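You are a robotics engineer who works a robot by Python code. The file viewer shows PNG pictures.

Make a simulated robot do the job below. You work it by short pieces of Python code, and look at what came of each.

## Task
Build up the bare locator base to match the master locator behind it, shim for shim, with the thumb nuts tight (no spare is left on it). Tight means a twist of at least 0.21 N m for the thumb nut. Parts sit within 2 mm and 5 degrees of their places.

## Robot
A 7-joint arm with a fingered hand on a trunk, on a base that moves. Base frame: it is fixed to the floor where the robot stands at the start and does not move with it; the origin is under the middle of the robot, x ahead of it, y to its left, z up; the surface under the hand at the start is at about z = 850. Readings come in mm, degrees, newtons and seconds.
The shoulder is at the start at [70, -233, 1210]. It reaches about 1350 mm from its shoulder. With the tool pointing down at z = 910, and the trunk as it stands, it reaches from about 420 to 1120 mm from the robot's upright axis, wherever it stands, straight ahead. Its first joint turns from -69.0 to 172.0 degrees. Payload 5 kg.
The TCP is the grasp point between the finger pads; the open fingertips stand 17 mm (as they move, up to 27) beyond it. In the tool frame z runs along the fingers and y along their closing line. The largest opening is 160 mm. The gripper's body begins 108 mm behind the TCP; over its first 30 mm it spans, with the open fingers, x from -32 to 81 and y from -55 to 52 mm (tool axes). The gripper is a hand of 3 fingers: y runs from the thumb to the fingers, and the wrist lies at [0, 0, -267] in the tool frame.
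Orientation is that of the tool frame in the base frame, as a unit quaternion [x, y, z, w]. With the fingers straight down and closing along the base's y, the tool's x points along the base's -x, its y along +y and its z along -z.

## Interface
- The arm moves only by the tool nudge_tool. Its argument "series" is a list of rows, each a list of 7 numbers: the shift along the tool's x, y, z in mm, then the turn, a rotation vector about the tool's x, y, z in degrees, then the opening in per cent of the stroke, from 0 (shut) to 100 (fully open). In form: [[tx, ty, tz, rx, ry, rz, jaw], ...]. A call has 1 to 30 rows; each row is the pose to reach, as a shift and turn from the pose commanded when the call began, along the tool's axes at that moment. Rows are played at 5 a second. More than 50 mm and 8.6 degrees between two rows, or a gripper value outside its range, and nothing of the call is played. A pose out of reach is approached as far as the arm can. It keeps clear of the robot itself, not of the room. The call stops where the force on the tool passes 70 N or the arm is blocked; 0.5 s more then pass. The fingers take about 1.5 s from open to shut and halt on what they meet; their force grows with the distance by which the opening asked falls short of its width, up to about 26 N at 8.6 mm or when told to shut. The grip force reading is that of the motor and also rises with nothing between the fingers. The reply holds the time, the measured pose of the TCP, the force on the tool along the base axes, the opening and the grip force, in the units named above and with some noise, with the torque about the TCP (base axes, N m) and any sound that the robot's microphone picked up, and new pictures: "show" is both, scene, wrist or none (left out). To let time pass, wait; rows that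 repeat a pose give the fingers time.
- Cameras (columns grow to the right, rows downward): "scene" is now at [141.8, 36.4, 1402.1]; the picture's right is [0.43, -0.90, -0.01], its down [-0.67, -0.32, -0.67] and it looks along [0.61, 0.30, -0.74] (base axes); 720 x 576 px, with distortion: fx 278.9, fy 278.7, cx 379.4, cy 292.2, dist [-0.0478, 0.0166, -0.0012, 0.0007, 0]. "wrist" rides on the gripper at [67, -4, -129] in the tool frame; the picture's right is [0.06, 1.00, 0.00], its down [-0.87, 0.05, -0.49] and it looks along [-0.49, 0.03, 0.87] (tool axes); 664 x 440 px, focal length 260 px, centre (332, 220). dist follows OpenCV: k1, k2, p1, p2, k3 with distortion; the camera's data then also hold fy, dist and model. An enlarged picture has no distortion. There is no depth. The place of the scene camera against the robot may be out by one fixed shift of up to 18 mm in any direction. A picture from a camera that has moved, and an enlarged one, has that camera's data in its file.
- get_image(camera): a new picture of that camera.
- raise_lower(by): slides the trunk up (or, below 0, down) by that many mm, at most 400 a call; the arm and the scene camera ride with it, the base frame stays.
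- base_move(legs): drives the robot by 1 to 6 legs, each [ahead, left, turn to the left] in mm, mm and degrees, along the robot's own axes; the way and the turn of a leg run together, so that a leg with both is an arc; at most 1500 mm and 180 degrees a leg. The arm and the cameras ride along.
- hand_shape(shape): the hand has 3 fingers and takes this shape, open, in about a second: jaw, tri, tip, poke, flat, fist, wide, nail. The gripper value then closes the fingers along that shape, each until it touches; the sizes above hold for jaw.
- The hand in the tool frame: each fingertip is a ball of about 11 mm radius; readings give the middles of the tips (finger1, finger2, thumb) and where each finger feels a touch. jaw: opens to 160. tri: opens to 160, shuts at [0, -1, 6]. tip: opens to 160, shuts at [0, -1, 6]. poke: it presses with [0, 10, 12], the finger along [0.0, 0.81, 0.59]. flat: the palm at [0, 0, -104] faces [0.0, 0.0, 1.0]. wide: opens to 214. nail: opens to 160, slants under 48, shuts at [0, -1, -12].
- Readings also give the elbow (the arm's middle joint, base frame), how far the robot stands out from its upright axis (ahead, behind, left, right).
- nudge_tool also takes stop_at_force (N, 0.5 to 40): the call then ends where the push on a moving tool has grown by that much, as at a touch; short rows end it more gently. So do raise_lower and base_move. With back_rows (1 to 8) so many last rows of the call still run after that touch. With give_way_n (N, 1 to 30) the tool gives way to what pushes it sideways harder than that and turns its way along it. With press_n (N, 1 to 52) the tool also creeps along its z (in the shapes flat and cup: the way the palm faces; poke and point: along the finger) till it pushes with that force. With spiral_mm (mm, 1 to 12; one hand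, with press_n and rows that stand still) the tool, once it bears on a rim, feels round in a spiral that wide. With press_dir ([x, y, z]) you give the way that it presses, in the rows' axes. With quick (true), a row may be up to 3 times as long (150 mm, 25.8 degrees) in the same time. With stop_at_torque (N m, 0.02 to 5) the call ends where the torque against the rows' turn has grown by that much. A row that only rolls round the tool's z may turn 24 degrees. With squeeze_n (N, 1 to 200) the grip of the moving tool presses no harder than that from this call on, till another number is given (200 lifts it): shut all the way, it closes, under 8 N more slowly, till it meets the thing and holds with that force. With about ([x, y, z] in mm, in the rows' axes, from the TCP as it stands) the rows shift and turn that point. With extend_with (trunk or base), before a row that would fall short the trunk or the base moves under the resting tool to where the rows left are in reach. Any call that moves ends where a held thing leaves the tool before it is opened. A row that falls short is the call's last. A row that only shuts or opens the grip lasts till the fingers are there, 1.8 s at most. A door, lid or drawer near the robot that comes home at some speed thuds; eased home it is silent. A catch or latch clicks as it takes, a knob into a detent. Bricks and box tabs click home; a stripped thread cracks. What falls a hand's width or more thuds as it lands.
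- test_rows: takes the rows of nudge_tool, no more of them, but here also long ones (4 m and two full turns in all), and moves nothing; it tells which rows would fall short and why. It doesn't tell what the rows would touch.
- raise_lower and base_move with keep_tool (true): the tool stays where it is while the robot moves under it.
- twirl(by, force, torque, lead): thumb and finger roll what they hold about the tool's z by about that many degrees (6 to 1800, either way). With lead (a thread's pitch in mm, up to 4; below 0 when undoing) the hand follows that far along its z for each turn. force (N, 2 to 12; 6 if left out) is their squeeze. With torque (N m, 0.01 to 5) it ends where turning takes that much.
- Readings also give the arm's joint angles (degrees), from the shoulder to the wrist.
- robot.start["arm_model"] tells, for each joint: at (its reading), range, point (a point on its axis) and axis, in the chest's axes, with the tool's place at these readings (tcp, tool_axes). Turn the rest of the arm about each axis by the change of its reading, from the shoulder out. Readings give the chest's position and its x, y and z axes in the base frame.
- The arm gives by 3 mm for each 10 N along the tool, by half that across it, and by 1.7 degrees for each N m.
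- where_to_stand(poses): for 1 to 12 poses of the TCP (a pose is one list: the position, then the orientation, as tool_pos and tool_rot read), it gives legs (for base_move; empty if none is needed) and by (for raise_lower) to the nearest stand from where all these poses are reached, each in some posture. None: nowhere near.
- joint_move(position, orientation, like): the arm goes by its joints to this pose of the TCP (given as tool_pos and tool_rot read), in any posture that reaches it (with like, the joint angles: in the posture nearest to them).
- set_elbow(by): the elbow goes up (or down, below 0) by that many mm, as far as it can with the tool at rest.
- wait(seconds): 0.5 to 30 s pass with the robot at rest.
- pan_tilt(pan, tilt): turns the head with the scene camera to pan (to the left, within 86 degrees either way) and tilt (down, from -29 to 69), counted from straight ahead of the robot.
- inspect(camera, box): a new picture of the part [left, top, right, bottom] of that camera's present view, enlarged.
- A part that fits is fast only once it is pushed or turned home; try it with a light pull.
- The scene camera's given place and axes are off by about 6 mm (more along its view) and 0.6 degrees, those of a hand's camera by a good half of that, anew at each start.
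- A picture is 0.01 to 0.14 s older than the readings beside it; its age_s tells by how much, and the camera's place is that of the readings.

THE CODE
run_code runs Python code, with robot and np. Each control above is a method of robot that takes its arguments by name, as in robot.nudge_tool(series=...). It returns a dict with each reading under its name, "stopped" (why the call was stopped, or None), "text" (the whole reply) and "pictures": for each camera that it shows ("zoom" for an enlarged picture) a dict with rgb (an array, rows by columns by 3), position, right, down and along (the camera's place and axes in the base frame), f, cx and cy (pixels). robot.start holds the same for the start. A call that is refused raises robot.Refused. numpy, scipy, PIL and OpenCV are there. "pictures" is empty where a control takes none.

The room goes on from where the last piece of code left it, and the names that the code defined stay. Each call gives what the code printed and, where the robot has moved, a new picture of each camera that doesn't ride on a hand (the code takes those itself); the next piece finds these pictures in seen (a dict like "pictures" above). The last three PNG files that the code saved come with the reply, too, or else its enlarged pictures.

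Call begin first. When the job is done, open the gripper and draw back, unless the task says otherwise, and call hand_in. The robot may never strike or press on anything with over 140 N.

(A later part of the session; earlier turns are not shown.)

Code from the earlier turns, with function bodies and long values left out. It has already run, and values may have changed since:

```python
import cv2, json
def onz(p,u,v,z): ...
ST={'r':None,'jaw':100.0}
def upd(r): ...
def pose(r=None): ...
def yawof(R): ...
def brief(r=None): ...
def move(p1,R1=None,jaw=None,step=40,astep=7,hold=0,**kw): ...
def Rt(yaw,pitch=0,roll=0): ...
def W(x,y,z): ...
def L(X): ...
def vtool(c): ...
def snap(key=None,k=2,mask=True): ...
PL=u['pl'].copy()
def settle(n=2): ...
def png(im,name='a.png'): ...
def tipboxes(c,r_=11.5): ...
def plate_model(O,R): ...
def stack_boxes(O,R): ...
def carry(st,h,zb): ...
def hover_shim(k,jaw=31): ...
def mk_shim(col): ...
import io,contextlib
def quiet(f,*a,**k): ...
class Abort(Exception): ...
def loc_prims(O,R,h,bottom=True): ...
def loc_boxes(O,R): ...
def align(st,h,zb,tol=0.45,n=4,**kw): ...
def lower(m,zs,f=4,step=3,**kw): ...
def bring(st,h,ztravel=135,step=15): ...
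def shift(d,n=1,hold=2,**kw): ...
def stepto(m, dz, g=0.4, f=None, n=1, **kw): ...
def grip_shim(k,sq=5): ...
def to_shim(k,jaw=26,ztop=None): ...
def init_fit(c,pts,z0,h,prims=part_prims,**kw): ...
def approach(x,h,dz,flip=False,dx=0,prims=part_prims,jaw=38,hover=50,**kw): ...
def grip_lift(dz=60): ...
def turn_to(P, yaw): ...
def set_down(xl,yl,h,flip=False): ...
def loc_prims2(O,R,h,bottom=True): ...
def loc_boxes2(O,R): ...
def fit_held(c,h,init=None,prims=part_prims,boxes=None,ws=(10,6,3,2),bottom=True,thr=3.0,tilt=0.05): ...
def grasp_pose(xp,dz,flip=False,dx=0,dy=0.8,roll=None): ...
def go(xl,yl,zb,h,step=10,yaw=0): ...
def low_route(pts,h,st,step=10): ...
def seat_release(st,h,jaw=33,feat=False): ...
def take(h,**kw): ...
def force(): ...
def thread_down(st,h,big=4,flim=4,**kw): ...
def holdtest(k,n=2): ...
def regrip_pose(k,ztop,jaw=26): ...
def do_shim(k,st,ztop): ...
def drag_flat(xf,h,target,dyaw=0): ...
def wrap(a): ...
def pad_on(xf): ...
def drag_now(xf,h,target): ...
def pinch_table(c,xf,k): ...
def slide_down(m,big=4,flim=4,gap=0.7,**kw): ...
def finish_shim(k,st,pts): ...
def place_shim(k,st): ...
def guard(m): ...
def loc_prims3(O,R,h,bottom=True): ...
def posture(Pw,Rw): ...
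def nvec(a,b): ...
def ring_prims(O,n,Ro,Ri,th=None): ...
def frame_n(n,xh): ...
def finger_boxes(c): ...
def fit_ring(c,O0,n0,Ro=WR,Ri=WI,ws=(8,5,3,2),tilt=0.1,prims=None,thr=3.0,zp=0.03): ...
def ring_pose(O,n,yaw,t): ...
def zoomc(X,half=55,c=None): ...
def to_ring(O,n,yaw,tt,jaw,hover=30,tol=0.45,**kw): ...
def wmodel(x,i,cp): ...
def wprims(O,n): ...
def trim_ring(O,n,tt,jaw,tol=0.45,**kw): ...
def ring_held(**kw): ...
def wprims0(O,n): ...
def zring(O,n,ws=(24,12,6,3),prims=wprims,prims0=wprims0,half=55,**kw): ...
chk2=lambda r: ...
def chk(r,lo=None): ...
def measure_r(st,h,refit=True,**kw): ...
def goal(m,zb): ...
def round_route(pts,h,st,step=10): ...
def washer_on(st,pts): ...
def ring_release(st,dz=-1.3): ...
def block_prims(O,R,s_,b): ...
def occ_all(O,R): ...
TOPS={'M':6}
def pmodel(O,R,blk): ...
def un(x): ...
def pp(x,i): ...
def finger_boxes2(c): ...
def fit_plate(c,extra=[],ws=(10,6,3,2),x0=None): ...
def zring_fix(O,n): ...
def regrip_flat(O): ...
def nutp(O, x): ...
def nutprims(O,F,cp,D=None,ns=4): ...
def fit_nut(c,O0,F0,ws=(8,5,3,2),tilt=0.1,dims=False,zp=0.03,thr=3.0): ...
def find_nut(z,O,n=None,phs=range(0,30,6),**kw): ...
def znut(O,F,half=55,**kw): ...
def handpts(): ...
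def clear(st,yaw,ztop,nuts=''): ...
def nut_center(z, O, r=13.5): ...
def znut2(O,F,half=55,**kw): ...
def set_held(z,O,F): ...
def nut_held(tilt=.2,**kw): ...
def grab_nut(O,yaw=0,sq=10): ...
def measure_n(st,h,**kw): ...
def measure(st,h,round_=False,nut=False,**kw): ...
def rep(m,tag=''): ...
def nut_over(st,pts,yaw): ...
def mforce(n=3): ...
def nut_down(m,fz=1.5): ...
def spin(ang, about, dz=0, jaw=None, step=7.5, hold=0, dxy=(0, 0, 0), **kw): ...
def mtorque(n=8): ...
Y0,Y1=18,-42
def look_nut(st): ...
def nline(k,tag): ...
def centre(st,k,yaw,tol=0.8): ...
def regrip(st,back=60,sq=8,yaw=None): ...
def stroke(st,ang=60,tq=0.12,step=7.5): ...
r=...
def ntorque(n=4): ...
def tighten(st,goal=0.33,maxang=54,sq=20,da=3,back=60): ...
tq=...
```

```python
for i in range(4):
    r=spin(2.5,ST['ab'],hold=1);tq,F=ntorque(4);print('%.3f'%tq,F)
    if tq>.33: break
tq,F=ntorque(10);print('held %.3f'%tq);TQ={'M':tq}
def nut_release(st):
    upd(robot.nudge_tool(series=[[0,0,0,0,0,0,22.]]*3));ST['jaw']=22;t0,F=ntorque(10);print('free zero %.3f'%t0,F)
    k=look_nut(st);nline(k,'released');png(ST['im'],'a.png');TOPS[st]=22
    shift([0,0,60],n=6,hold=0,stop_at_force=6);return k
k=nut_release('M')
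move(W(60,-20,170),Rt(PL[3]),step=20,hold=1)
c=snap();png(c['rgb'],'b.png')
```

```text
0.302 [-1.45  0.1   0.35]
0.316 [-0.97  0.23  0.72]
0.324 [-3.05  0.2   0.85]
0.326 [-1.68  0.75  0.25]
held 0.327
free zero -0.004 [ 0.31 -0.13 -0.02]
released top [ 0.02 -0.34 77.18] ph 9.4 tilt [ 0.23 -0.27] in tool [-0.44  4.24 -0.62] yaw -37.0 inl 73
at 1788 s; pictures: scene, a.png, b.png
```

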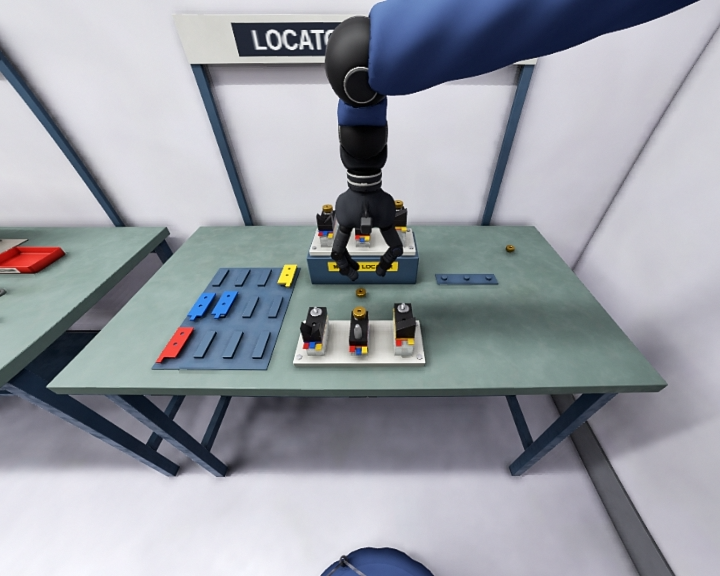

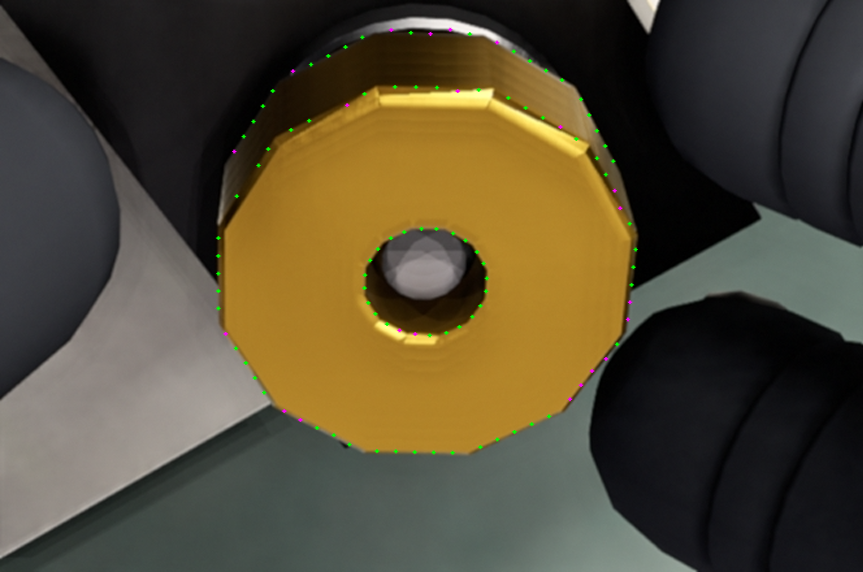

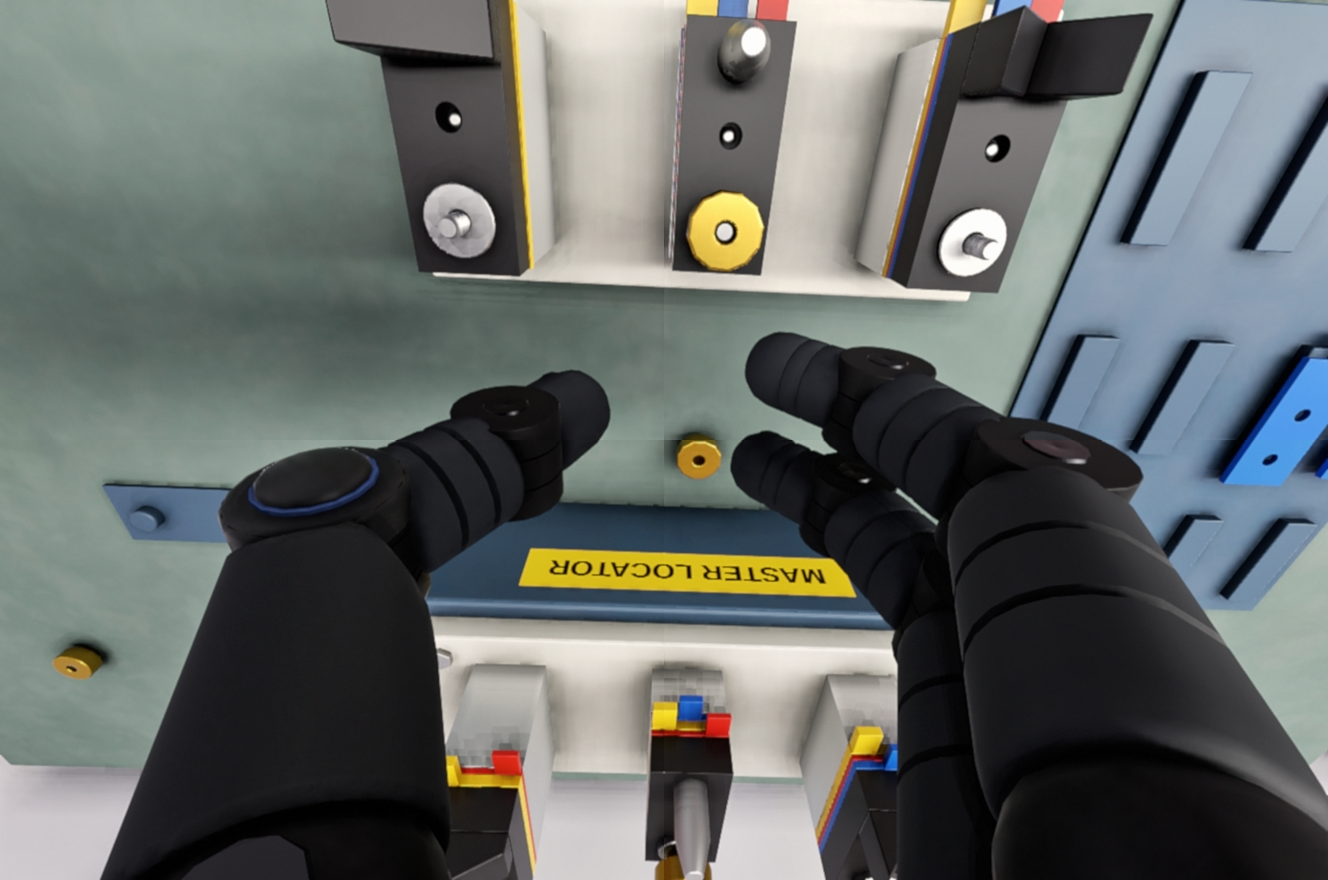

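```python
move(W(150,0,130),Rt(PL[3]),jaw=26,step=20);move(W(172,5,28),Rt(PL[3]),step=15,hold=2,stop_at_force=6);brief()
z=zoomc(W(175.4,6.5,2),55)
def gold_centre(z,zl=2):
    hsv=cv2.cvtColor(z['rgb'],cv2.COLOR_RGB2HSV);m_=((hsv[...,0]>12)&(hsv[...,0]<32)&(hsv[...,1]>120)&(hsv[...,2]>110)).astype(np.uint8)
    m_=cv2.morphologyEx(m_,cv2.MORPH_OPEN,np.ones((5,5),np.uint8));cs,_=cv2.findContours(m_,cv2.RETR_EXTERNAL,cv2.CHAIN_APPROX_SIMPLE);h_=cv2.convexHull(max(cs,key=cv2.contourArea));M_=cv2.moments(h_)
    return onz(z,M_['m10']/M_['m00'],M_['m01']/M_['m00'],W(0,0,zl)[2])
On=gold_centre(z);print(L(On));grab_nut(On,sq=10)
```

```text
t=1794 pos [578.9 178.5 895.2] yaw 10.6 z-axis [-0.002, -0.002, -1.0] F [0.4, -0.4, 0.2] open 39.8 gf 0.1 stop None
[173.74   4.97   2.  ]
nut [176.13   5.2    1.19] tilt [ 0.46 -0.17] ph 16.6 | in tool [-3.11  1.61 27.3 ] [-0.45 -0.25] med [0.23] n [106] inl 81 
nut [177.25   5.63   2.49] tilt [ 0.04 -0.12] ph -13.1 | in tool [-1.77  2.97  7.12] [-0.12 -0.19] med [0.24] n [106] inl 89 
nut [177.06   6.13   3.1 ] tilt [ 0.13 -0.03] ph 16.9 | in tool [1.24 2.62 0.8 ] [-0.1  -0.05] med [0.26] n [106] inl 89 
nut [177.07   6.13   3.02] tilt [ 0.11 -0.03] ph -13.1 | in tool [1.22 2.63 0.77] [-0.08 -0.05] med [0.21] n [103] inl 86 
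nut [177.09   5.77   2.31] tilt [ 0.1  -0.02] ph 16.9 | in tool [0.58 3.68 0.29] [-0.08 -0.01] med [0.23] n [104] inl 85 
t=1801 pos [583.2 177.6 868.8] yaw 10.9 z-axis [-0.004, -0.0, -1.0] F [-0.5, -0.2, -0.2] open 17.8 gf 10.1 stop None
[[14.8, 20.4, 5.5], [-14.9, 21.2, 6.6], [-0.3, -19.7, 5.1]] [[8.6, 14.7, 6.9], [-9.9, 14.2, 6.6], [0.8, -10.2, 5.1]]
nut [176.49   8.3    2.15] tilt [-0.28  1.91] ph 13.3 | in tool [-0.02  4.48 -0.09] [0.41 1.88] med [0.16] n [71] inl 60 
t=1802 pos [582.9 177.7 880.3] yaw 10.9 z-axis [-0.004, -0.0, -1.0] F [0.7, 0.6, -0.8] open 17.8 gf 10.2 stop None
[[9.3, 14.8, 6.2], [-11.3, 14.0, 5.7], [0.9, -9.8, 5.1]]
nut [176.54   6.59  13.89] tilt [-0.5   2.06] ph 12.7 | in tool [-0.05  4.55  0.12] [0.59 2.15] med [0.19] n [75] inl 57
at 1802 s; pictures: scene, a.png
```

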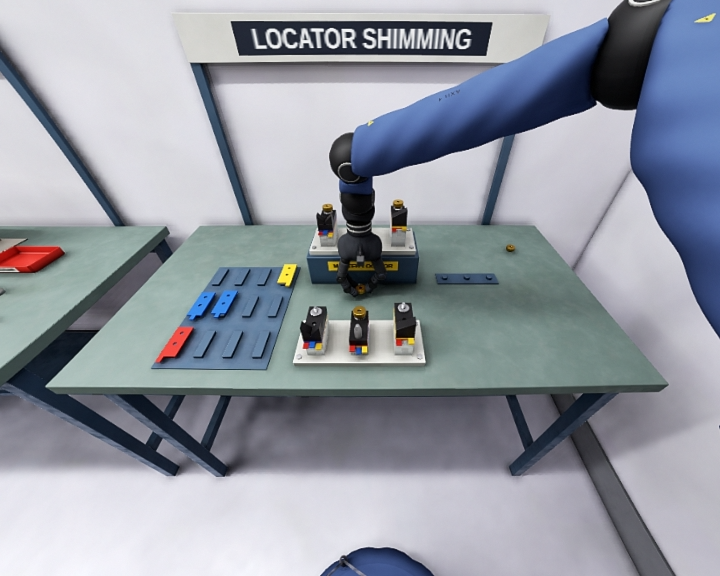

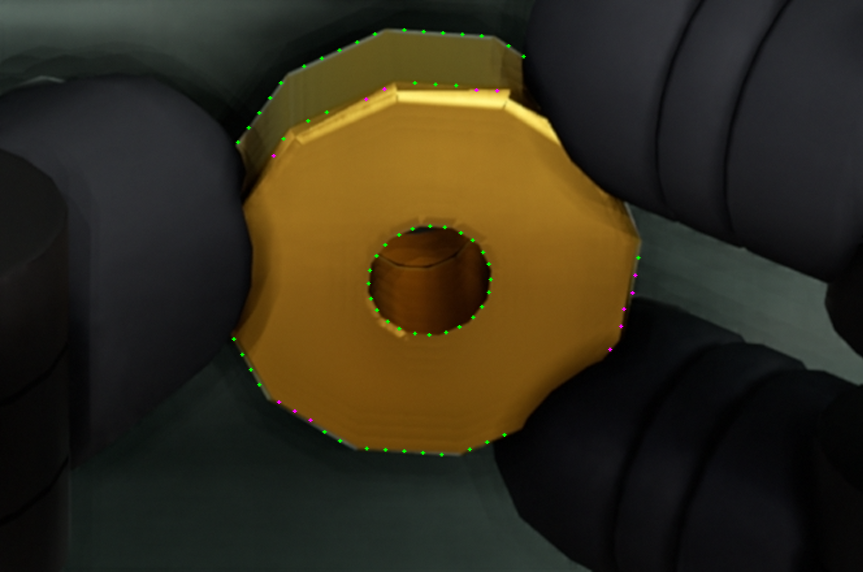

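```python
m=nut_over('L',[(140,50,-6,0),(120,100,-4,0)],18)
```

```text
start z 97.89 stud [ 2.34 -0.03] rot [1.78 1.63 0.3 ] F [-0.3, -0.4, -0.6] T [0.03, -0.03, 0.0] held [-0.04  3.99 -0.53] ph 1.3 n 140/0.18
step -5.19012 z 93.64 stud [0.43 0.21] rot [-0.12 -0.18  0.18] F [-0.3, -0.2, -1.3] T [0.02, -0.01, -0.01] held [-0.01  3.99 -0.58] ph 1.2 n 128/0.16
step -1.2 z 92.41 stud [ 0.18 -0.14] rot [-0.1  -0.14 -0.27] F [0.2, 0.3, -0.6] T [0.0, -0.01, -0.01] held [-0.    3.99 -0.61] ph 0.7 n 131/0.16
step -1.2 z 91.12 stud [-0.91  1.02] rot [-0.05 -0.05  0.21] F [0.4, 1.0, -1.1] T [-0.02, -0.01, -0.03] held [ 0.01  3.98 -0.64] ph 1.3 n 128/0.16
step -0.722693 z 90.90 stud [ 0.4  -0.19] rot [ 0.01 -0.02  0.28] F [0.2, 0.0, -1.5] T [0.0, -0.03, 0.01] held [ 0.01  3.98 -0.63] ph 1.3 n 125/0.17
at 1813 s; pictures: scene, a.png, b.png
```

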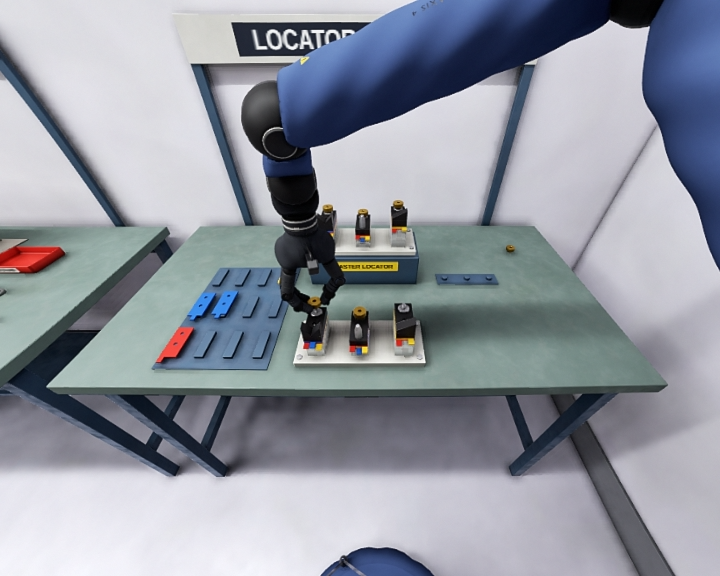

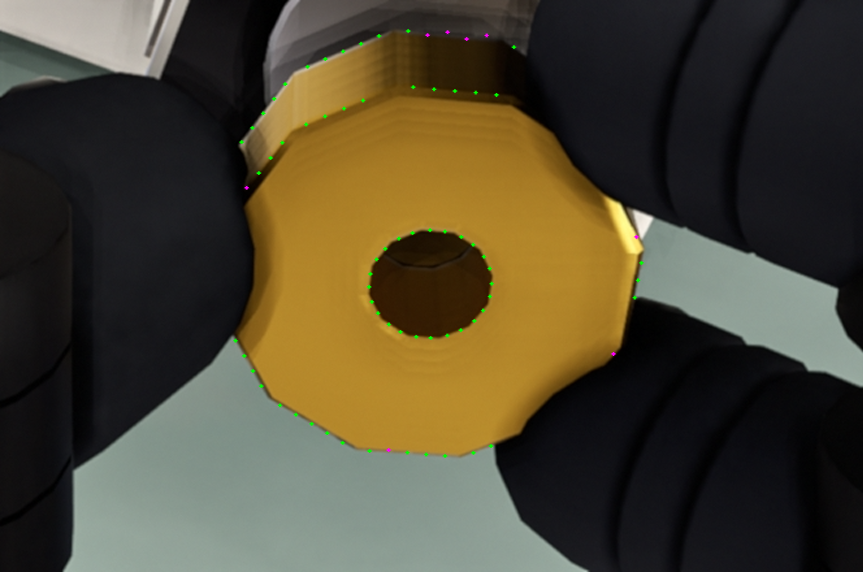

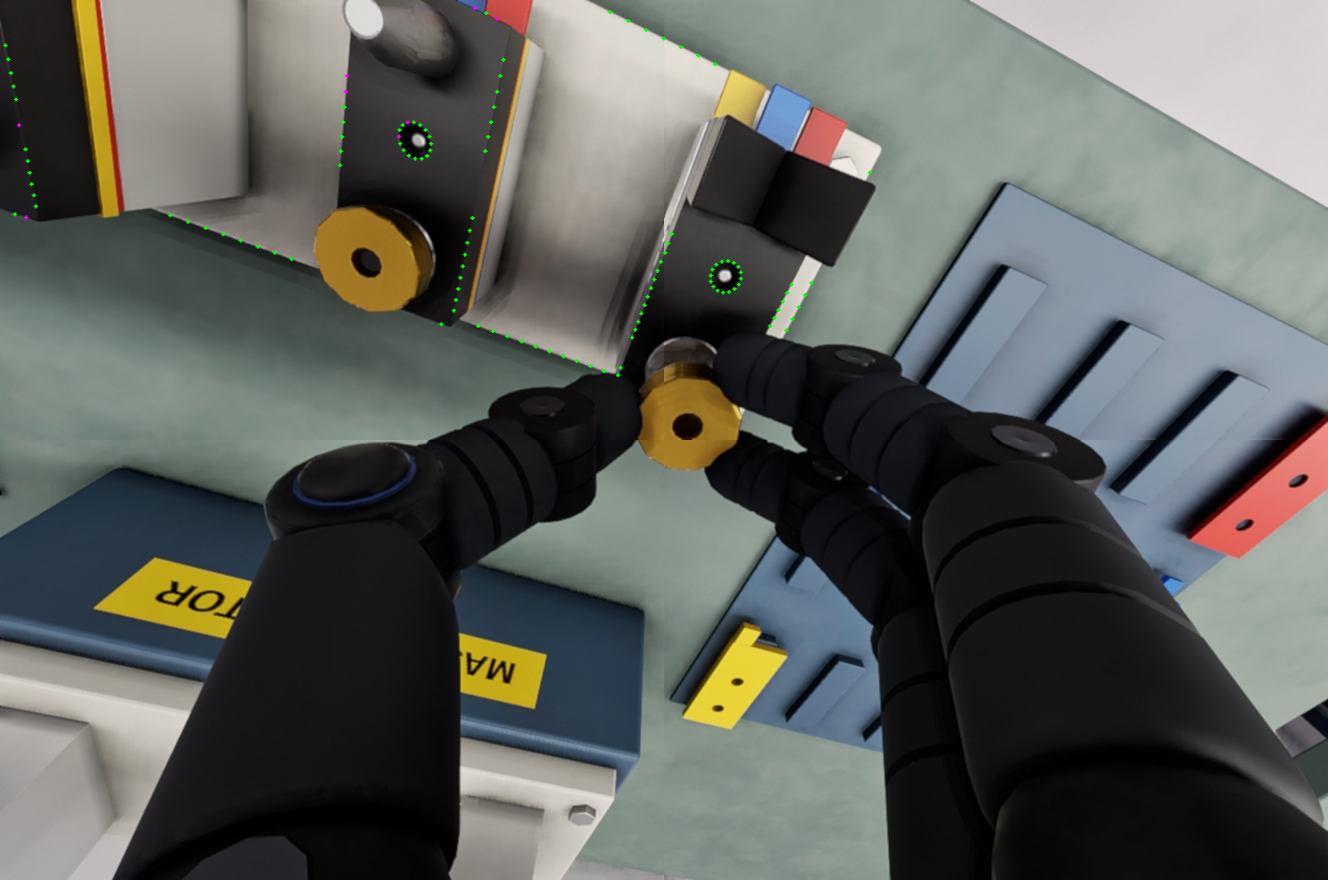

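```python
m=nut_down(m);print(ST['r']['joint angles'],ST['r'].get("joints allow a turn about the tool's z of"))
print(robot.test_rows(series=[[0,0,0,0,0,20*k,0] for k in (1,2,3)])['text'][-300:])
```

```text
step -1 z 89.23 stud [ 0.98 -0.05] rot [-0.27 -2.17 -0.28] F [0.2, -0.2, -0.8] T [0.03, -0.02, -0.02] held [ 0.19  4.15 -0.35] ph 0.6 n 123/0.17 mean [-0.1  -0.04 -0.2 ]
step -1 z 88.00 stud [ 0.63 -1.06] rot [-0.18 -1.15  0.23] F [-0.1, 1.0, -1.5] T [-0.03, 0.02, 0.01] held [ 0.16  4.15 -0.31] ph 1.1 n 122/0.21 mean [ 0.11  0.06 -0.26]
step -1 z 87.37 stud [-0.03 -0.46] rot [-0.13 -0.83 -0.1 ] F [-0.7, -0.4, -0.3] T [-0.03, -0.01, 0.01] held [ 0.17  4.15 -0.31] ph 0.8 n 122/0.17 mean [ 0.24 -0.29  0.08]
step -1 z 86.64 stud [-0.51  0.03] rot [ 0.28  1.19 -0.19] F [0.8, -0.2, -0.4] T [0.03, 0.01, 0.01] held [ 0.04  3.96 -0.49] ph 0.9 n 118/0.19 mean [-0.12  0.1  -0.1 ]
step -1 z 85.68 stud [-0.17  0.2 ] rot [ 0.27  0.69 -0.14] F [-0.6, 0.6, -1.7] T [-0.01, 0.01, 0.02] held [ 0.04  3.96 -0.48] ph 0.8 n 112/0.19 mean [ 0.16 -0.03  0.15]
step -1 z 85.28 stud [-0.07  0.19] rot [-0.12  0.33 -0.08] F [0.1, -0.2, -1.6] T [-0.03, 0.01, -0.01] held [ 0.03  3.96 -0.47] ph 0.8 n 116/0.20 mean [-0.06  0.04 -0.55]
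step -1 z 83.51 stud [ 0.21 -0.08] rot [-0.18  0.35 -0.06] F [0.4, 0.7, -0.2] T [0.0, 0.02, -0.02] held [ 0.03  3.96 -0.47] ph 0.7 n 110/0.19 mean [ 0.17  0.14 -0.12]
step -1 z 82.32 stud [0.39 0.03] rot [-0.15 -0.17  0.47] F [0.7, -0.4, -1.4] T [0.0, 0.0, -0.03] held [ 0.04  3.97 -0.48] ph 1.3 n 104/0.20 mean [ 0.12 -0.06  0.08]
step -1 z 80.84 stud [-0.14 -0.04] rot [-0.37 -2.27 -0.06] F [-0.6, -0.4, -0.7] T [0.02, 0.01, 0.0] held [ 0.21  4.13 -0.19] ph 0.6 n 106/0.17 mean [ 0.14 -0.06  0.34]
step -1 z 80.86 stud [-0.1  0.6] rot [ 0.24 -1.33 -0.17] F [0.6, -0.4, -1.1] T [0.01, 0.03, 0.02] held [ 0.24  4.06 -0.24] ph 0.6 n 108/0.19 mean [ 0.92 -0.73  0.01]
step -1 z 78.71 stud [ 0.12 -0.02] rot [-0.06 -0.33  0.23] F [0.3, 0.0, -2.1] T [0.0, -0.01, 0.06] held [ 0.1   3.82 -0.18] ph 1.0 n 103/0.17 mean [ 0.67 -0.16 -1.91]
step -1 z 78.72 stud [0.12 0.  ] rot [-0.03 -0.3   0.25] F [0.9, 0.1, -1.1] T [-0.02, -0.01, 0.03] held [ 0.15  3.9  -0.22] ph 1.0 n 105/0.19 mean [-0.06 -0.11 -0.28]
step -1 z 78.77 stud [ 0.1  -0.01] rot [ 0.01 -0.31  0.29] F [0.8, 0.9, 0.3] T [0.0, 0.0, 0.04] held [ 0.2   3.96 -0.56] ph 1.0 n 104/0.16 mean [ 0.52 -0.24  2.58]
[118.9, 6.9, -110.0, 108.8, -64.5, 24.0, 82.9] [90.0, -270.0]
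every row is in reach
fingertips at the last pose, as now bent (base frame): [[415.0, 265.0, 955.0], [441.0, 251.0, 954.0], [408.0, 224.0, 957.0]]
at 1831 s; pictures: scene, a.png
```

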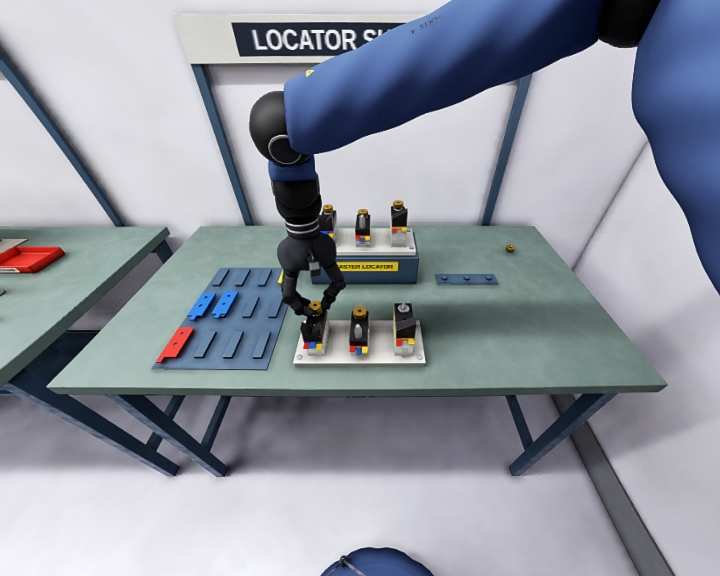

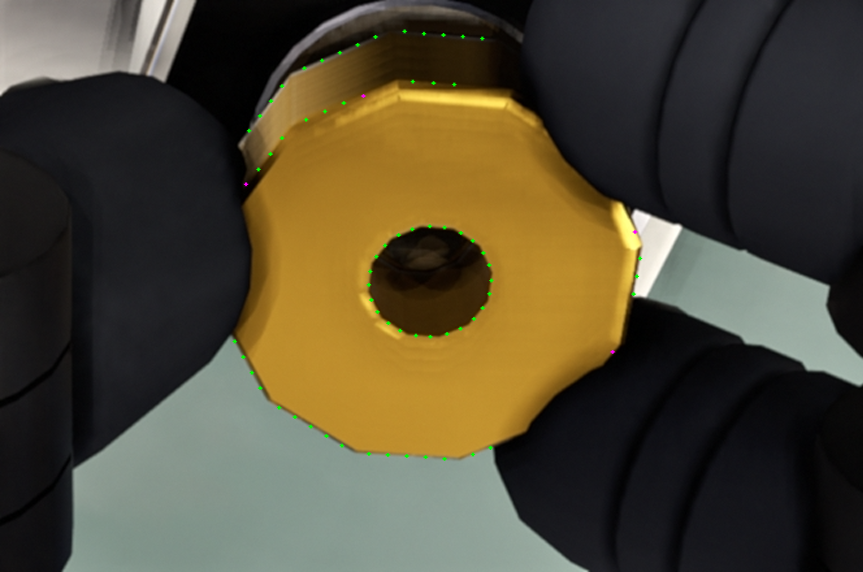

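```python
def run_down(st,m=None,n=30):
    if m is not None:
        P,R=vtool(m['c']);ST['axis']=R.T@(-m['Rp'][:,2]);ST['ab']=ST['held'][0]+ST['axis']*6
        ST['NO']=m['O'];ST['NZ']=m['top'][2];ST['NPH']=m['ph'];r=stroke(st)
        if r['stopped']: raise Abort('first stroke stopped')
    for i in range(n):
        k=regrip(st);r=stroke(st)
        if r['stopped'] or r['wrist_torque'][2]>0.115: break
    png(ST['im'],'a.png');png(ST['imp'],'b.png');return r
r=run_down('L',m,13)
```

```text
turn: F [-1.7, 0.1, 0.3] T [-0.01, 0.0, 0.04] open 18.2 gf 10.0 yaw -42.1  
open top [ 0.   -0.03 96.64] ph 0.9 tilt [-0.15 -0.14] in tool [0.18 3.28 0.03] yaw 17.9 inl 90
   turn: F [-1.1, 1.1, -0.2] T [0.07, -0.01, 0.04] open 19.9 gf 5.2 yaw -42.0  
open top [ 0.02 -0.01 96.44] ph 6.7 tilt [-0.13 -0.06] in tool [-0.06  3.66 -0.48] yaw 18.0 inl 89
   turn: F [0.6, -0.2, -0.5] T [0.02, -0.03, 0.08] open 19.8 gf 7.1 yaw -42.0  
open top [-0.   -0.02 96.33] ph 22.2 tilt [-0.15 -0.11] in tool [-0.15  3.56 -0.61] yaw 18.0 inl 83
   turn: F [-1.6, 4.9, 0.2] T [0.04, -0.01, 0.05] open 20.9 gf 8.3 yaw -42.1  
open top [ 0.01 -0.01 96.1 ] ph 4.8 tilt [-0.11 -0.09] in tool [-0.08  3.75 -0.33] yaw 17.8 inl 89
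   turn: F [-0.4, -1.1, -0.8] T [0.0, 0.03, 0.0] open 19.2 gf 7.8 yaw -41.7  
open top [ 0.02 -0.01 95.92] ph 15.4 tilt [-0.13 -0.06] in tool [-0.18  3.56  0.29] yaw 18.0 inl 96
   turn: F [-1.7, 1.8, -0.3] T [0.01, -0.02, 0.03] open 19.5 gf 7.9 yaw -42.1  
open top [ 0.   -0.   95.73] ph 15.8 tilt [-0.14 -0.07] in tool [0.19 2.85 0.57] yaw 18.2 inl 92
   turn: F [-1.2, -0.1, 0.3] T [0.0, 0.0, 0.0] open 17.4 gf 5.4 yaw -41.8  
open top [-0.01 -0.02 95.53] ph 15.7 tilt [-0.13 -0.11] in tool [-0.27  2.43 -0.75] yaw 18.0 inl 96
   turn: F [-2.1, -1.3, 0.0] T [0.01, 0.03, 0.03] open 19.3 gf 5.3 yaw -41.8  
open top [-0.01 -0.02 95.36] ph 21.6 tilt [-0.08 -0.16] in tool [ 0.1   2.57 -0.48] yaw 18.1 inl 88
   turn: F [-0.3, -0.2, 0.2] T [-0.01, -0.03, 0.0] open 20.9 gf 7.8 yaw -41.8  
open top [ 0.03  0.01 95.09] ph 3.7 tilt [-0.12 -0.03] in tool [ 0.53  3.09 -0.14] yaw 18.0 inl 89
   turn: F [0.5, 0.5, 0.3] T [0.03, -0.03, 0.01] open 20.4 gf 8.5 yaw -42.1  
open top [ 0.01 -0.01 94.96] ph 7.7 tilt [-0.12 -0.08] in tool [ 0.69  3.   -0.29] yaw 18.2 inl 92
   turn: F [-0.3, 2.8, 0.4] T [0.05, 0.06, 0.0] open 18.7 gf 7.6 yaw -42.1  
open top [ 0.03 -0.02 94.73] ph 3.8 tilt [-0.05 -0.13] in tool [ 0.26  2.51 -0.17] yaw 17.9 inl 93
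   turn: F [-1.0, 1.1, -0.2] T [-0.02, 0.02, 0.02] open 18.7 gf 8.0 yaw -41.8  
open top [ 0.02  0.   94.54] ph 7.4 tilt [-0.12 -0.06] in tool [ 0.63  2.81 -0.23] yaw 18.1 inl 91
   turn: F [0.2, 0.5, 0.4] T [0.0, -0.01, 0.03] open 18.7 gf 7.9 yaw -42.0  
open top [ 0.02 -0.   94.35] ph 17.4 tilt [-0.14 -0.1 ] in tool [ 0.18  2.91 -0.57] yaw 17.7 inl 90
   turn: F [-1.1, 3.2, -0.3] T [0.06, 0.01, 0.04] open 21.5 gf 8.3 yaw -42.2
at 1927 s; pictures: scene, a.png, b.png
```

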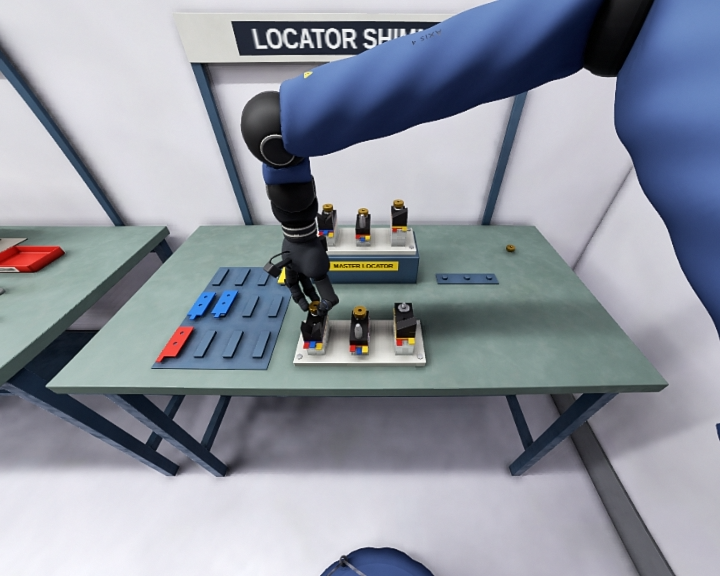

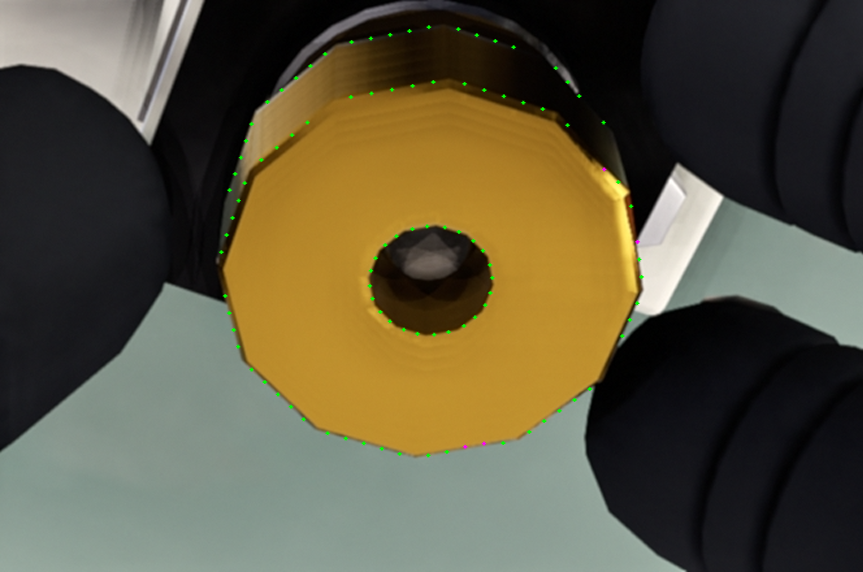

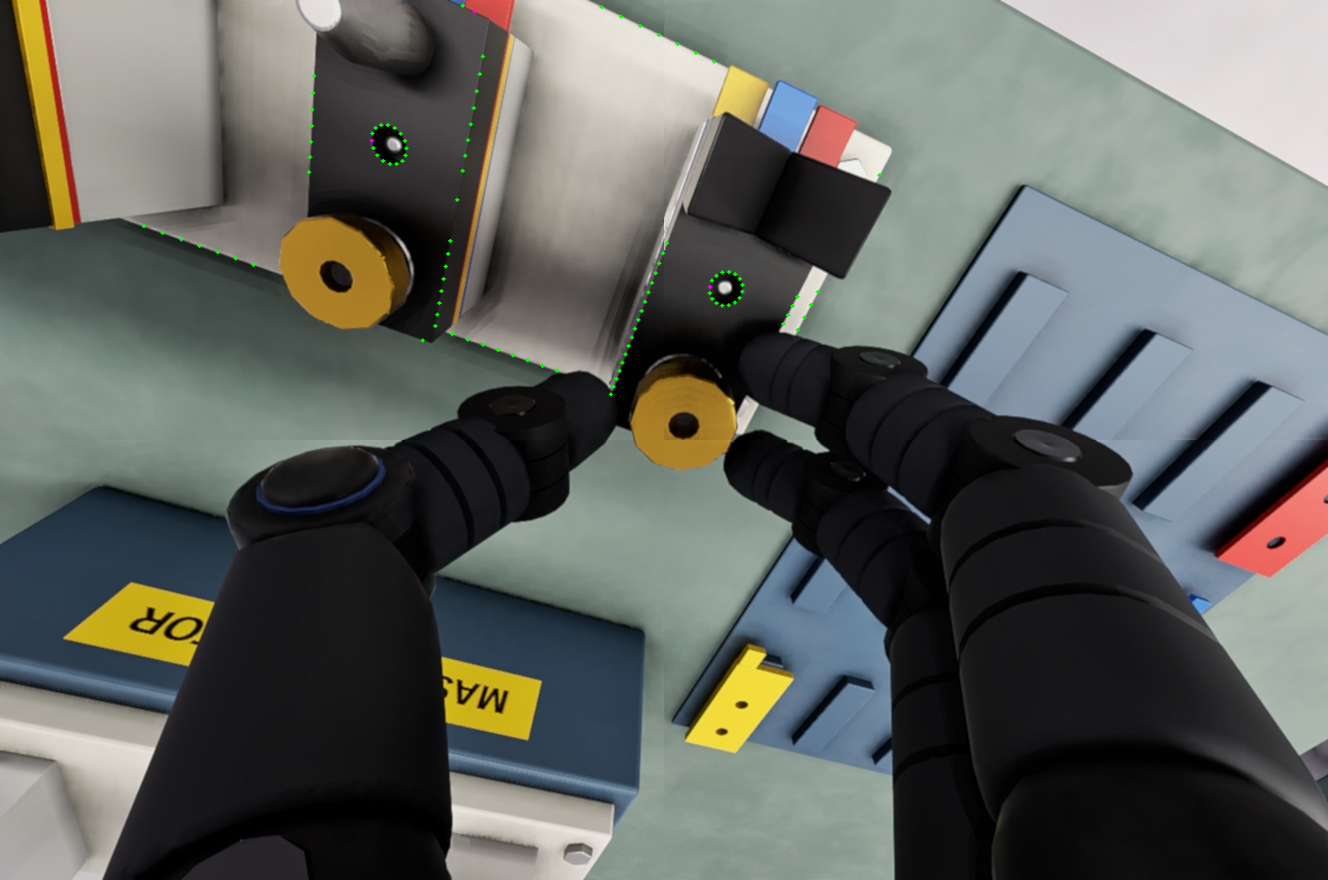

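```python
r=run_down('L',None,16)
```

```text
open top [ 0.   -0.03 94.21] ph 21.3 tilt [-0.12 -0.16] in tool [0.05 2.81 0.4 ] yaw 17.8 inl 89
   turn: F [1.9, 2.6, 0.9] T [0.02, -0.05, 0.08] open 19.9 gf 7.5 yaw -42.2  
open top [ 0.03 -0.02 93.94] ph 19.8 tilt [-0.17 -0.11] in tool [-0.32  3.45  0.15] yaw 17.7 inl 85
   turn: F [3.6, 1.4, 0.1] T [0.05, -0.04, 0.05] open 18.4 gf 8.6 yaw -42.4  
open top [-0.   -0.03 93.8 ] ph 24.1 tilt [-0.14 -0.18] in tool [-0.31  3.13  0.72] yaw 17.9 inl 81
   turn: F [-1.4, 2.3, -0.4] T [0.02, 0.01, 0.02] open 20.8 gf 7.3 yaw -42.1  
open top [ 0.01 -0.01 93.59] ph 2.4 tilt [-0.14 -0.13] in tool [0.22 2.73 0.29] yaw 18.0 inl 89
   turn: F [-1.2, 1.0, 0.0] T [0.02, -0.04, 0.07] open 19.3 gf 7.7 yaw -42.2  
open top [ 0.   -0.03 93.43] ph 12.1 tilt [-0.09 -0.13] in tool [-0.29  2.53 -0.5 ] yaw 17.7 inl 89
   turn: F [-1.4, 2.1, 0.7] T [0.0, 0.01, 0.07] open 19.0 gf 7.0 yaw -42.2  
open top [ 0.04 -0.02 93.17] ph 11.5 tilt [-0.13 -0.11] in tool [-0.48  3.13 -0.37] yaw 17.7 inl 93
   turn: F [-1.3, 0.3, 0.7] T [0.0, -0.02, 0.07] open 16.9 gf 6.7 yaw -42.2  
open top [ 0.04 -0.   92.96] ph 13.2 tilt [-0.08 -0.09] in tool [ 0.47  2.87 -0.08] yaw 17.9 inl 88
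   turn: F [-1.5, 2.2, 0.2] T [0.02, -0.03, 0.05] open 19.9 gf 7.6 yaw -41.8  
open top [ 0.01 -0.01 92.84] ph 21.6 tilt [-0.2  -0.14] in tool [-0.7   3.27 -0.69] yaw 18.1 inl 89
   turn: F [-0.4, 0.7, 0.5] T [-0.02, 0.01, 0.02] open 19.7 gf 5.9 yaw -42.4  
open top [-0.01 -0.   92.68] ph 3.7 tilt [-0.16 -0.08] in tool [-0.05  3.28  0.14] yaw 17.8 inl 88
   turn: F [0.4, 2.0, -0.7] T [0.02, 0.0, 0.02] open 20.5 gf 7.9 yaw -41.8  
open top [ 0.05 -0.   92.41] ph 18.1 tilt [-0.18 -0.1 ] in tool [-0.18  3.3  -0.19] yaw 18.0 inl 88
   turn: F [1.4, 3.4, 0.4] T [0.03, -0.01, 0.06] open 20.2 gf 8.1 yaw -41.8  
open top [ 0.03  0.   92.23] ph 20.7 tilt [-0.16 -0.14] in tool [-0.7   2.86  0.16] yaw 17.9 inl 83
   turn: F [-0.7, 0.8, 0.8] T [0.02, 0.02, 0.1] open 19.8 gf 8.2 yaw -42.1  
open top [-0.03 -0.15 92.02] ph 22.9 tilt [-0.12 -0.21] in tool [0.02 3.04 0.1 ] yaw 18.3 inl 86
   turn: F [-1.8, -0.8, -0.4] T [0.03, 0.0, 0.07] open 19.3 gf 8.3 yaw -14.8 stopped in row 5: the torque grew by the amount asked; the commanded pose is now the measured one
at 2011 s; pictures: scene, a.png, b.png
```

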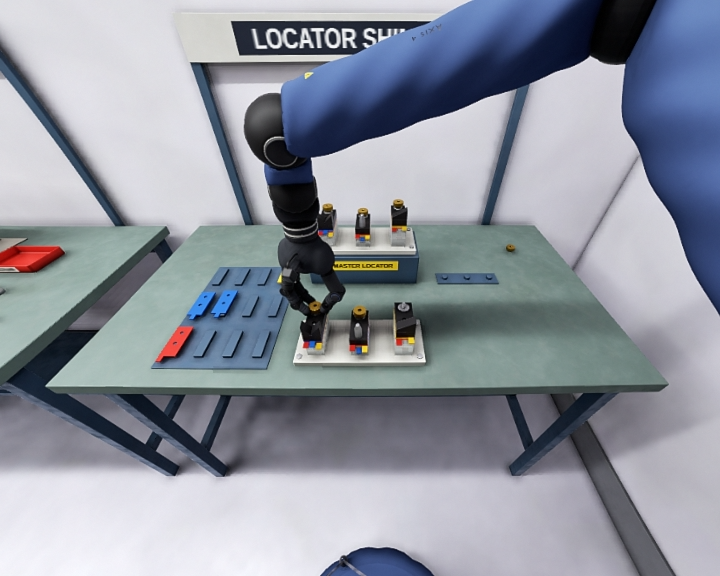

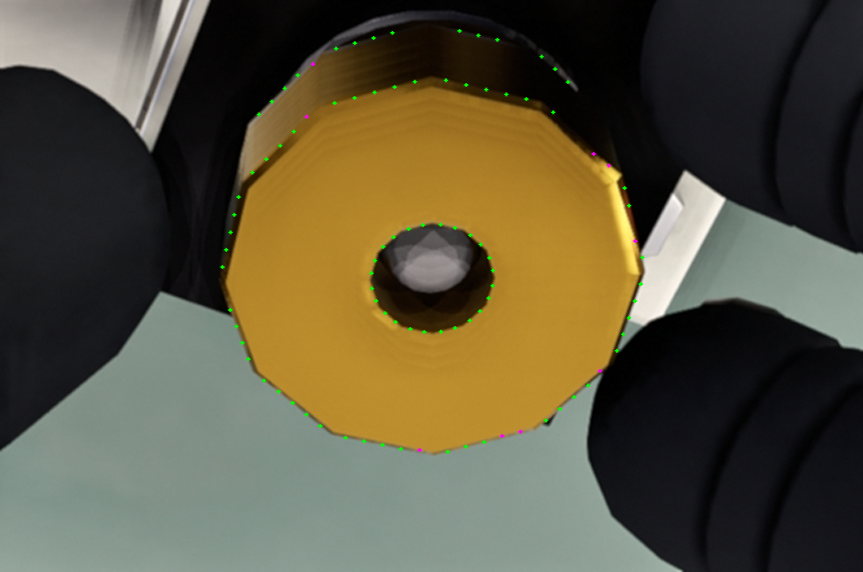

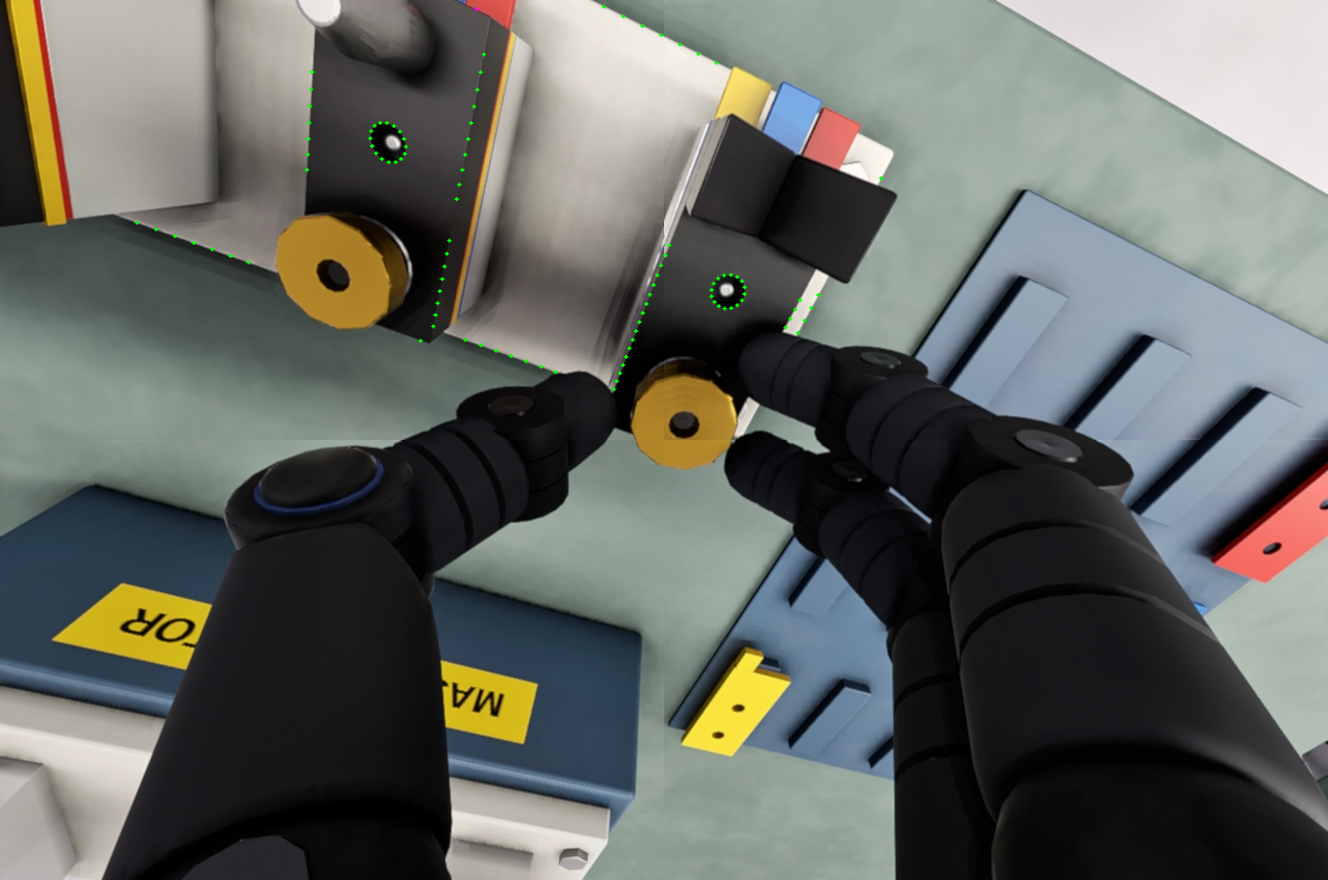

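```python
def back_angle(): return Y0-wrap(yawof(pose()[1])-PL[3])
def tighten_all(st,goal=0.32):
    for j in range(5):
        tq=quiet_t(st,goal)
        if tq>goal-.02: break
    return tq
def quiet_t(st,goal):
    buf=io.StringIO()
    try:
        with contextlib.redirect_stdout(buf): tq=tighten(st,goal=goal,maxang=60,da=5,back=back_angle())
    finally:
        ls=buf.getvalue().strip().split('\n');steps=[l for l in ls if l.startswith('  ')]
        print(ls[0]);print('   T:',' '.join(l.split()[2] for l in steps));print('\n'.join(l for l in steps if 'sound' in l or 'stopped' in l or 'heard' in l));print('\n'.join(ls[-2:]))
    if any('sound' in l or 'stopped' in l or 'heard' in l for l in steps): raise Abort('sound or stop')
    return tq
tq=tighten_all('L');png(ST['im'],'a.png')
```

```text
open top [ 0.   -0.29 91.68] ph 27.0 tilt [-0.17 -0.15] in tool [-0.27  3.17 -0.12] yaw 17.7 inl 85
   T: 0.124 0.135 0.135 0.134 0.119 0.158 0.170 0.170 0.175 0.202 0.210 0.222

held top [-0.02 -1.04 92.37] ph 1.7 tilt [0.28 0.05] in tool [-1.36  3.3  -0.31] yaw -41.8 inl 53
torque held 0.211 after 60.0 deg
open top [-0.12 -0.52 91.36] ph 2.8 tilt [-0.11 -0.32] in tool [-0.06  2.81 -0.42] yaw 17.8 inl 86
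   T: 0.218 0.218 0.232 0.262 0.254 0.239 0.263 0.258 0.289 0.295 0.288 0.311 0.303 0.290 0.311 0.330

held top [ 0.11 -0.98 92.06] ph 14.9 tilt [ 0.23 -0.23] in tool [-0.18  3.47 -0.28] yaw -34.0 inl 49
torque held 0.329 after 52.5 deg
at 2061 s; pictures: scene, a.png
```

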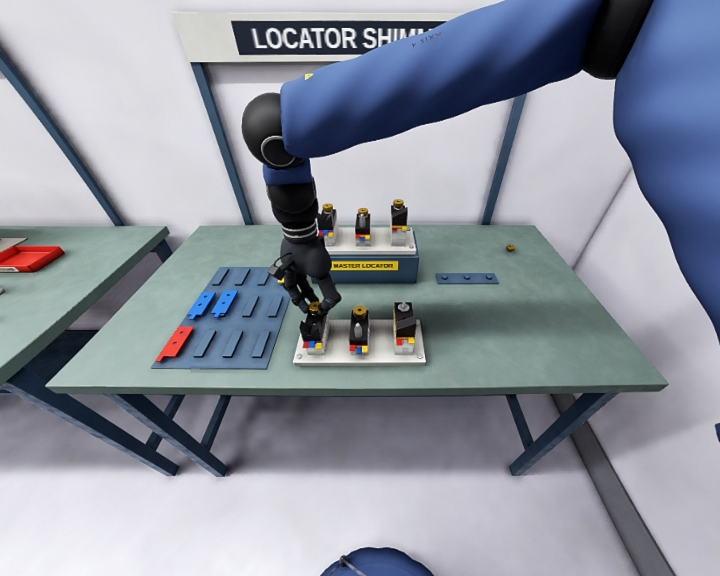

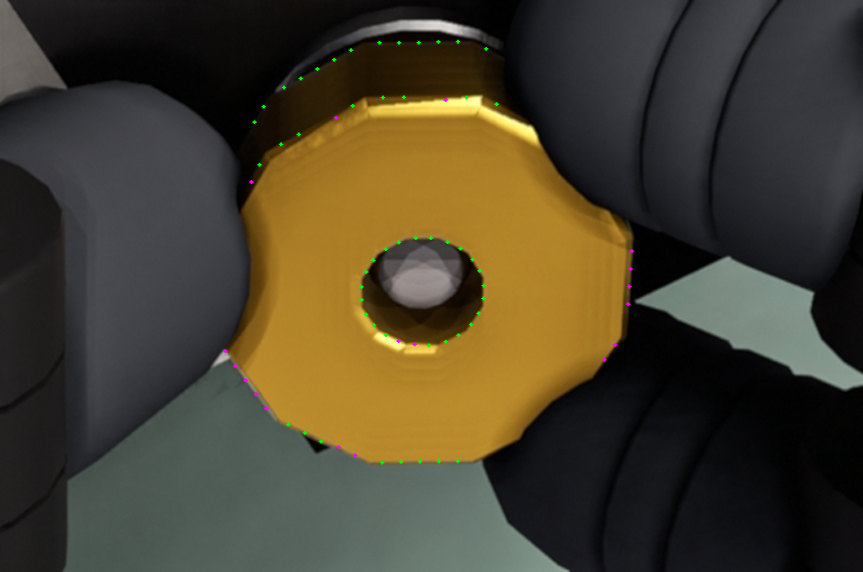

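```python
TQ['L']=tq;k=nut_release('L')
move(W(60,60,175),Rt(PL[3]),jaw=26,step=20);move(W(110,-330,170),Rt(PL[3]),step=35);move(W(380,-515,80),Rt(PL[3]),step=35);move(W(407,-517,28),Rt(PL[3]),step=15,hold=2,stop_at_force=6);brief()
z=zoomc(W(409,-515,2),55);On=gold_centre(z);print(L(On));grab_nut(On,sq=10)
```

```text
free zero 0.010 [0.13 0.08 0.17]
released top [-0.06 -0.97 92.17] ph 15.5 tilt [ 0.   -0.54] in tool [ 0.11  3.4  -0.21] yaw -34.6 inl 72
t=2078 pos [ 908.7 -290.4  896.6] yaw 10.6 z-axis [0.005, -0.006, -1.0] F [0.6, 0.4, 0.5] open 40.6 gf 0.1 stop None
[ 408.12 -515.94    2.  ]
nut [ 409.65 -515.71    1.18] tilt [ 0.25 -0.01] ph 7.6 | in tool [-0.28  1.93 27.62] [-0.42 -0.41] med [0.19] n [102] inl 81 
nut [ 411.35 -516.15    2.47] tilt [ 0.12 -0.05] ph 7.5 | in tool [0.79 2.45 7.52] [-0.23  0.22] med [0.23] n [101] inl 83 
nut [ 410.6  -515.34    3.14] tilt [ 0.09 -0.04] ph 7.7 | in tool [0.19 2.76 2.04] [-0.07 -0.15] med [0.21] n [99] inl 80 
nut [ 409.99 -514.99    1.7 ] tilt [0.23 0.  ] ph 7.7 | in tool [-0.3   3.57  0.18] [-0.12 -0.06] med [0.2] n [98] inl 79 
t=2085 pos [ 909.7 -291.4  869.3] yaw 11.0 z-axis [-0.002, -0.002, -1.0] F [-1.2, 0.6, 0.1] open 18.9 gf 7.3 stop None
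[[15.4, 19.2, 5.3], [-15.6, 22.0, 5.5], [-0.3, -19.9, 4.8]] [[7.5, 15.3, 5.7], [-11.3, 14.8, 5.8], [2.5, -10.4, 5.2]]
nut [ 410.65 -513.63    1.74] tilt [0.06 1.49] ph 3.8 | in tool [-0.9   4.88 -0.1 ] [0.06 1.37] med [0.18] n [76] inl 62 
t=2086 pos [ 908.7 -293.1  881.6] yaw 11.0 z-axis [-0.002, -0.002, -1.0] F [0.0, 0.2, -1.5] open 19.0 gf 10.4 stop None
[[8.1, 14.8, 6.0], [-9.7, 14.8, 5.6], [1.8, -10.2, 5.4]]
nut [ 410.32 -514.94   14.57] tilt [-1.48  1.86] ph 3.6 | in tool [-0.78  4.78 -0.07] [1.55 1.72] med [0.24] n [74] inl 58
at 2086 s; pictures: scene, a.png
```

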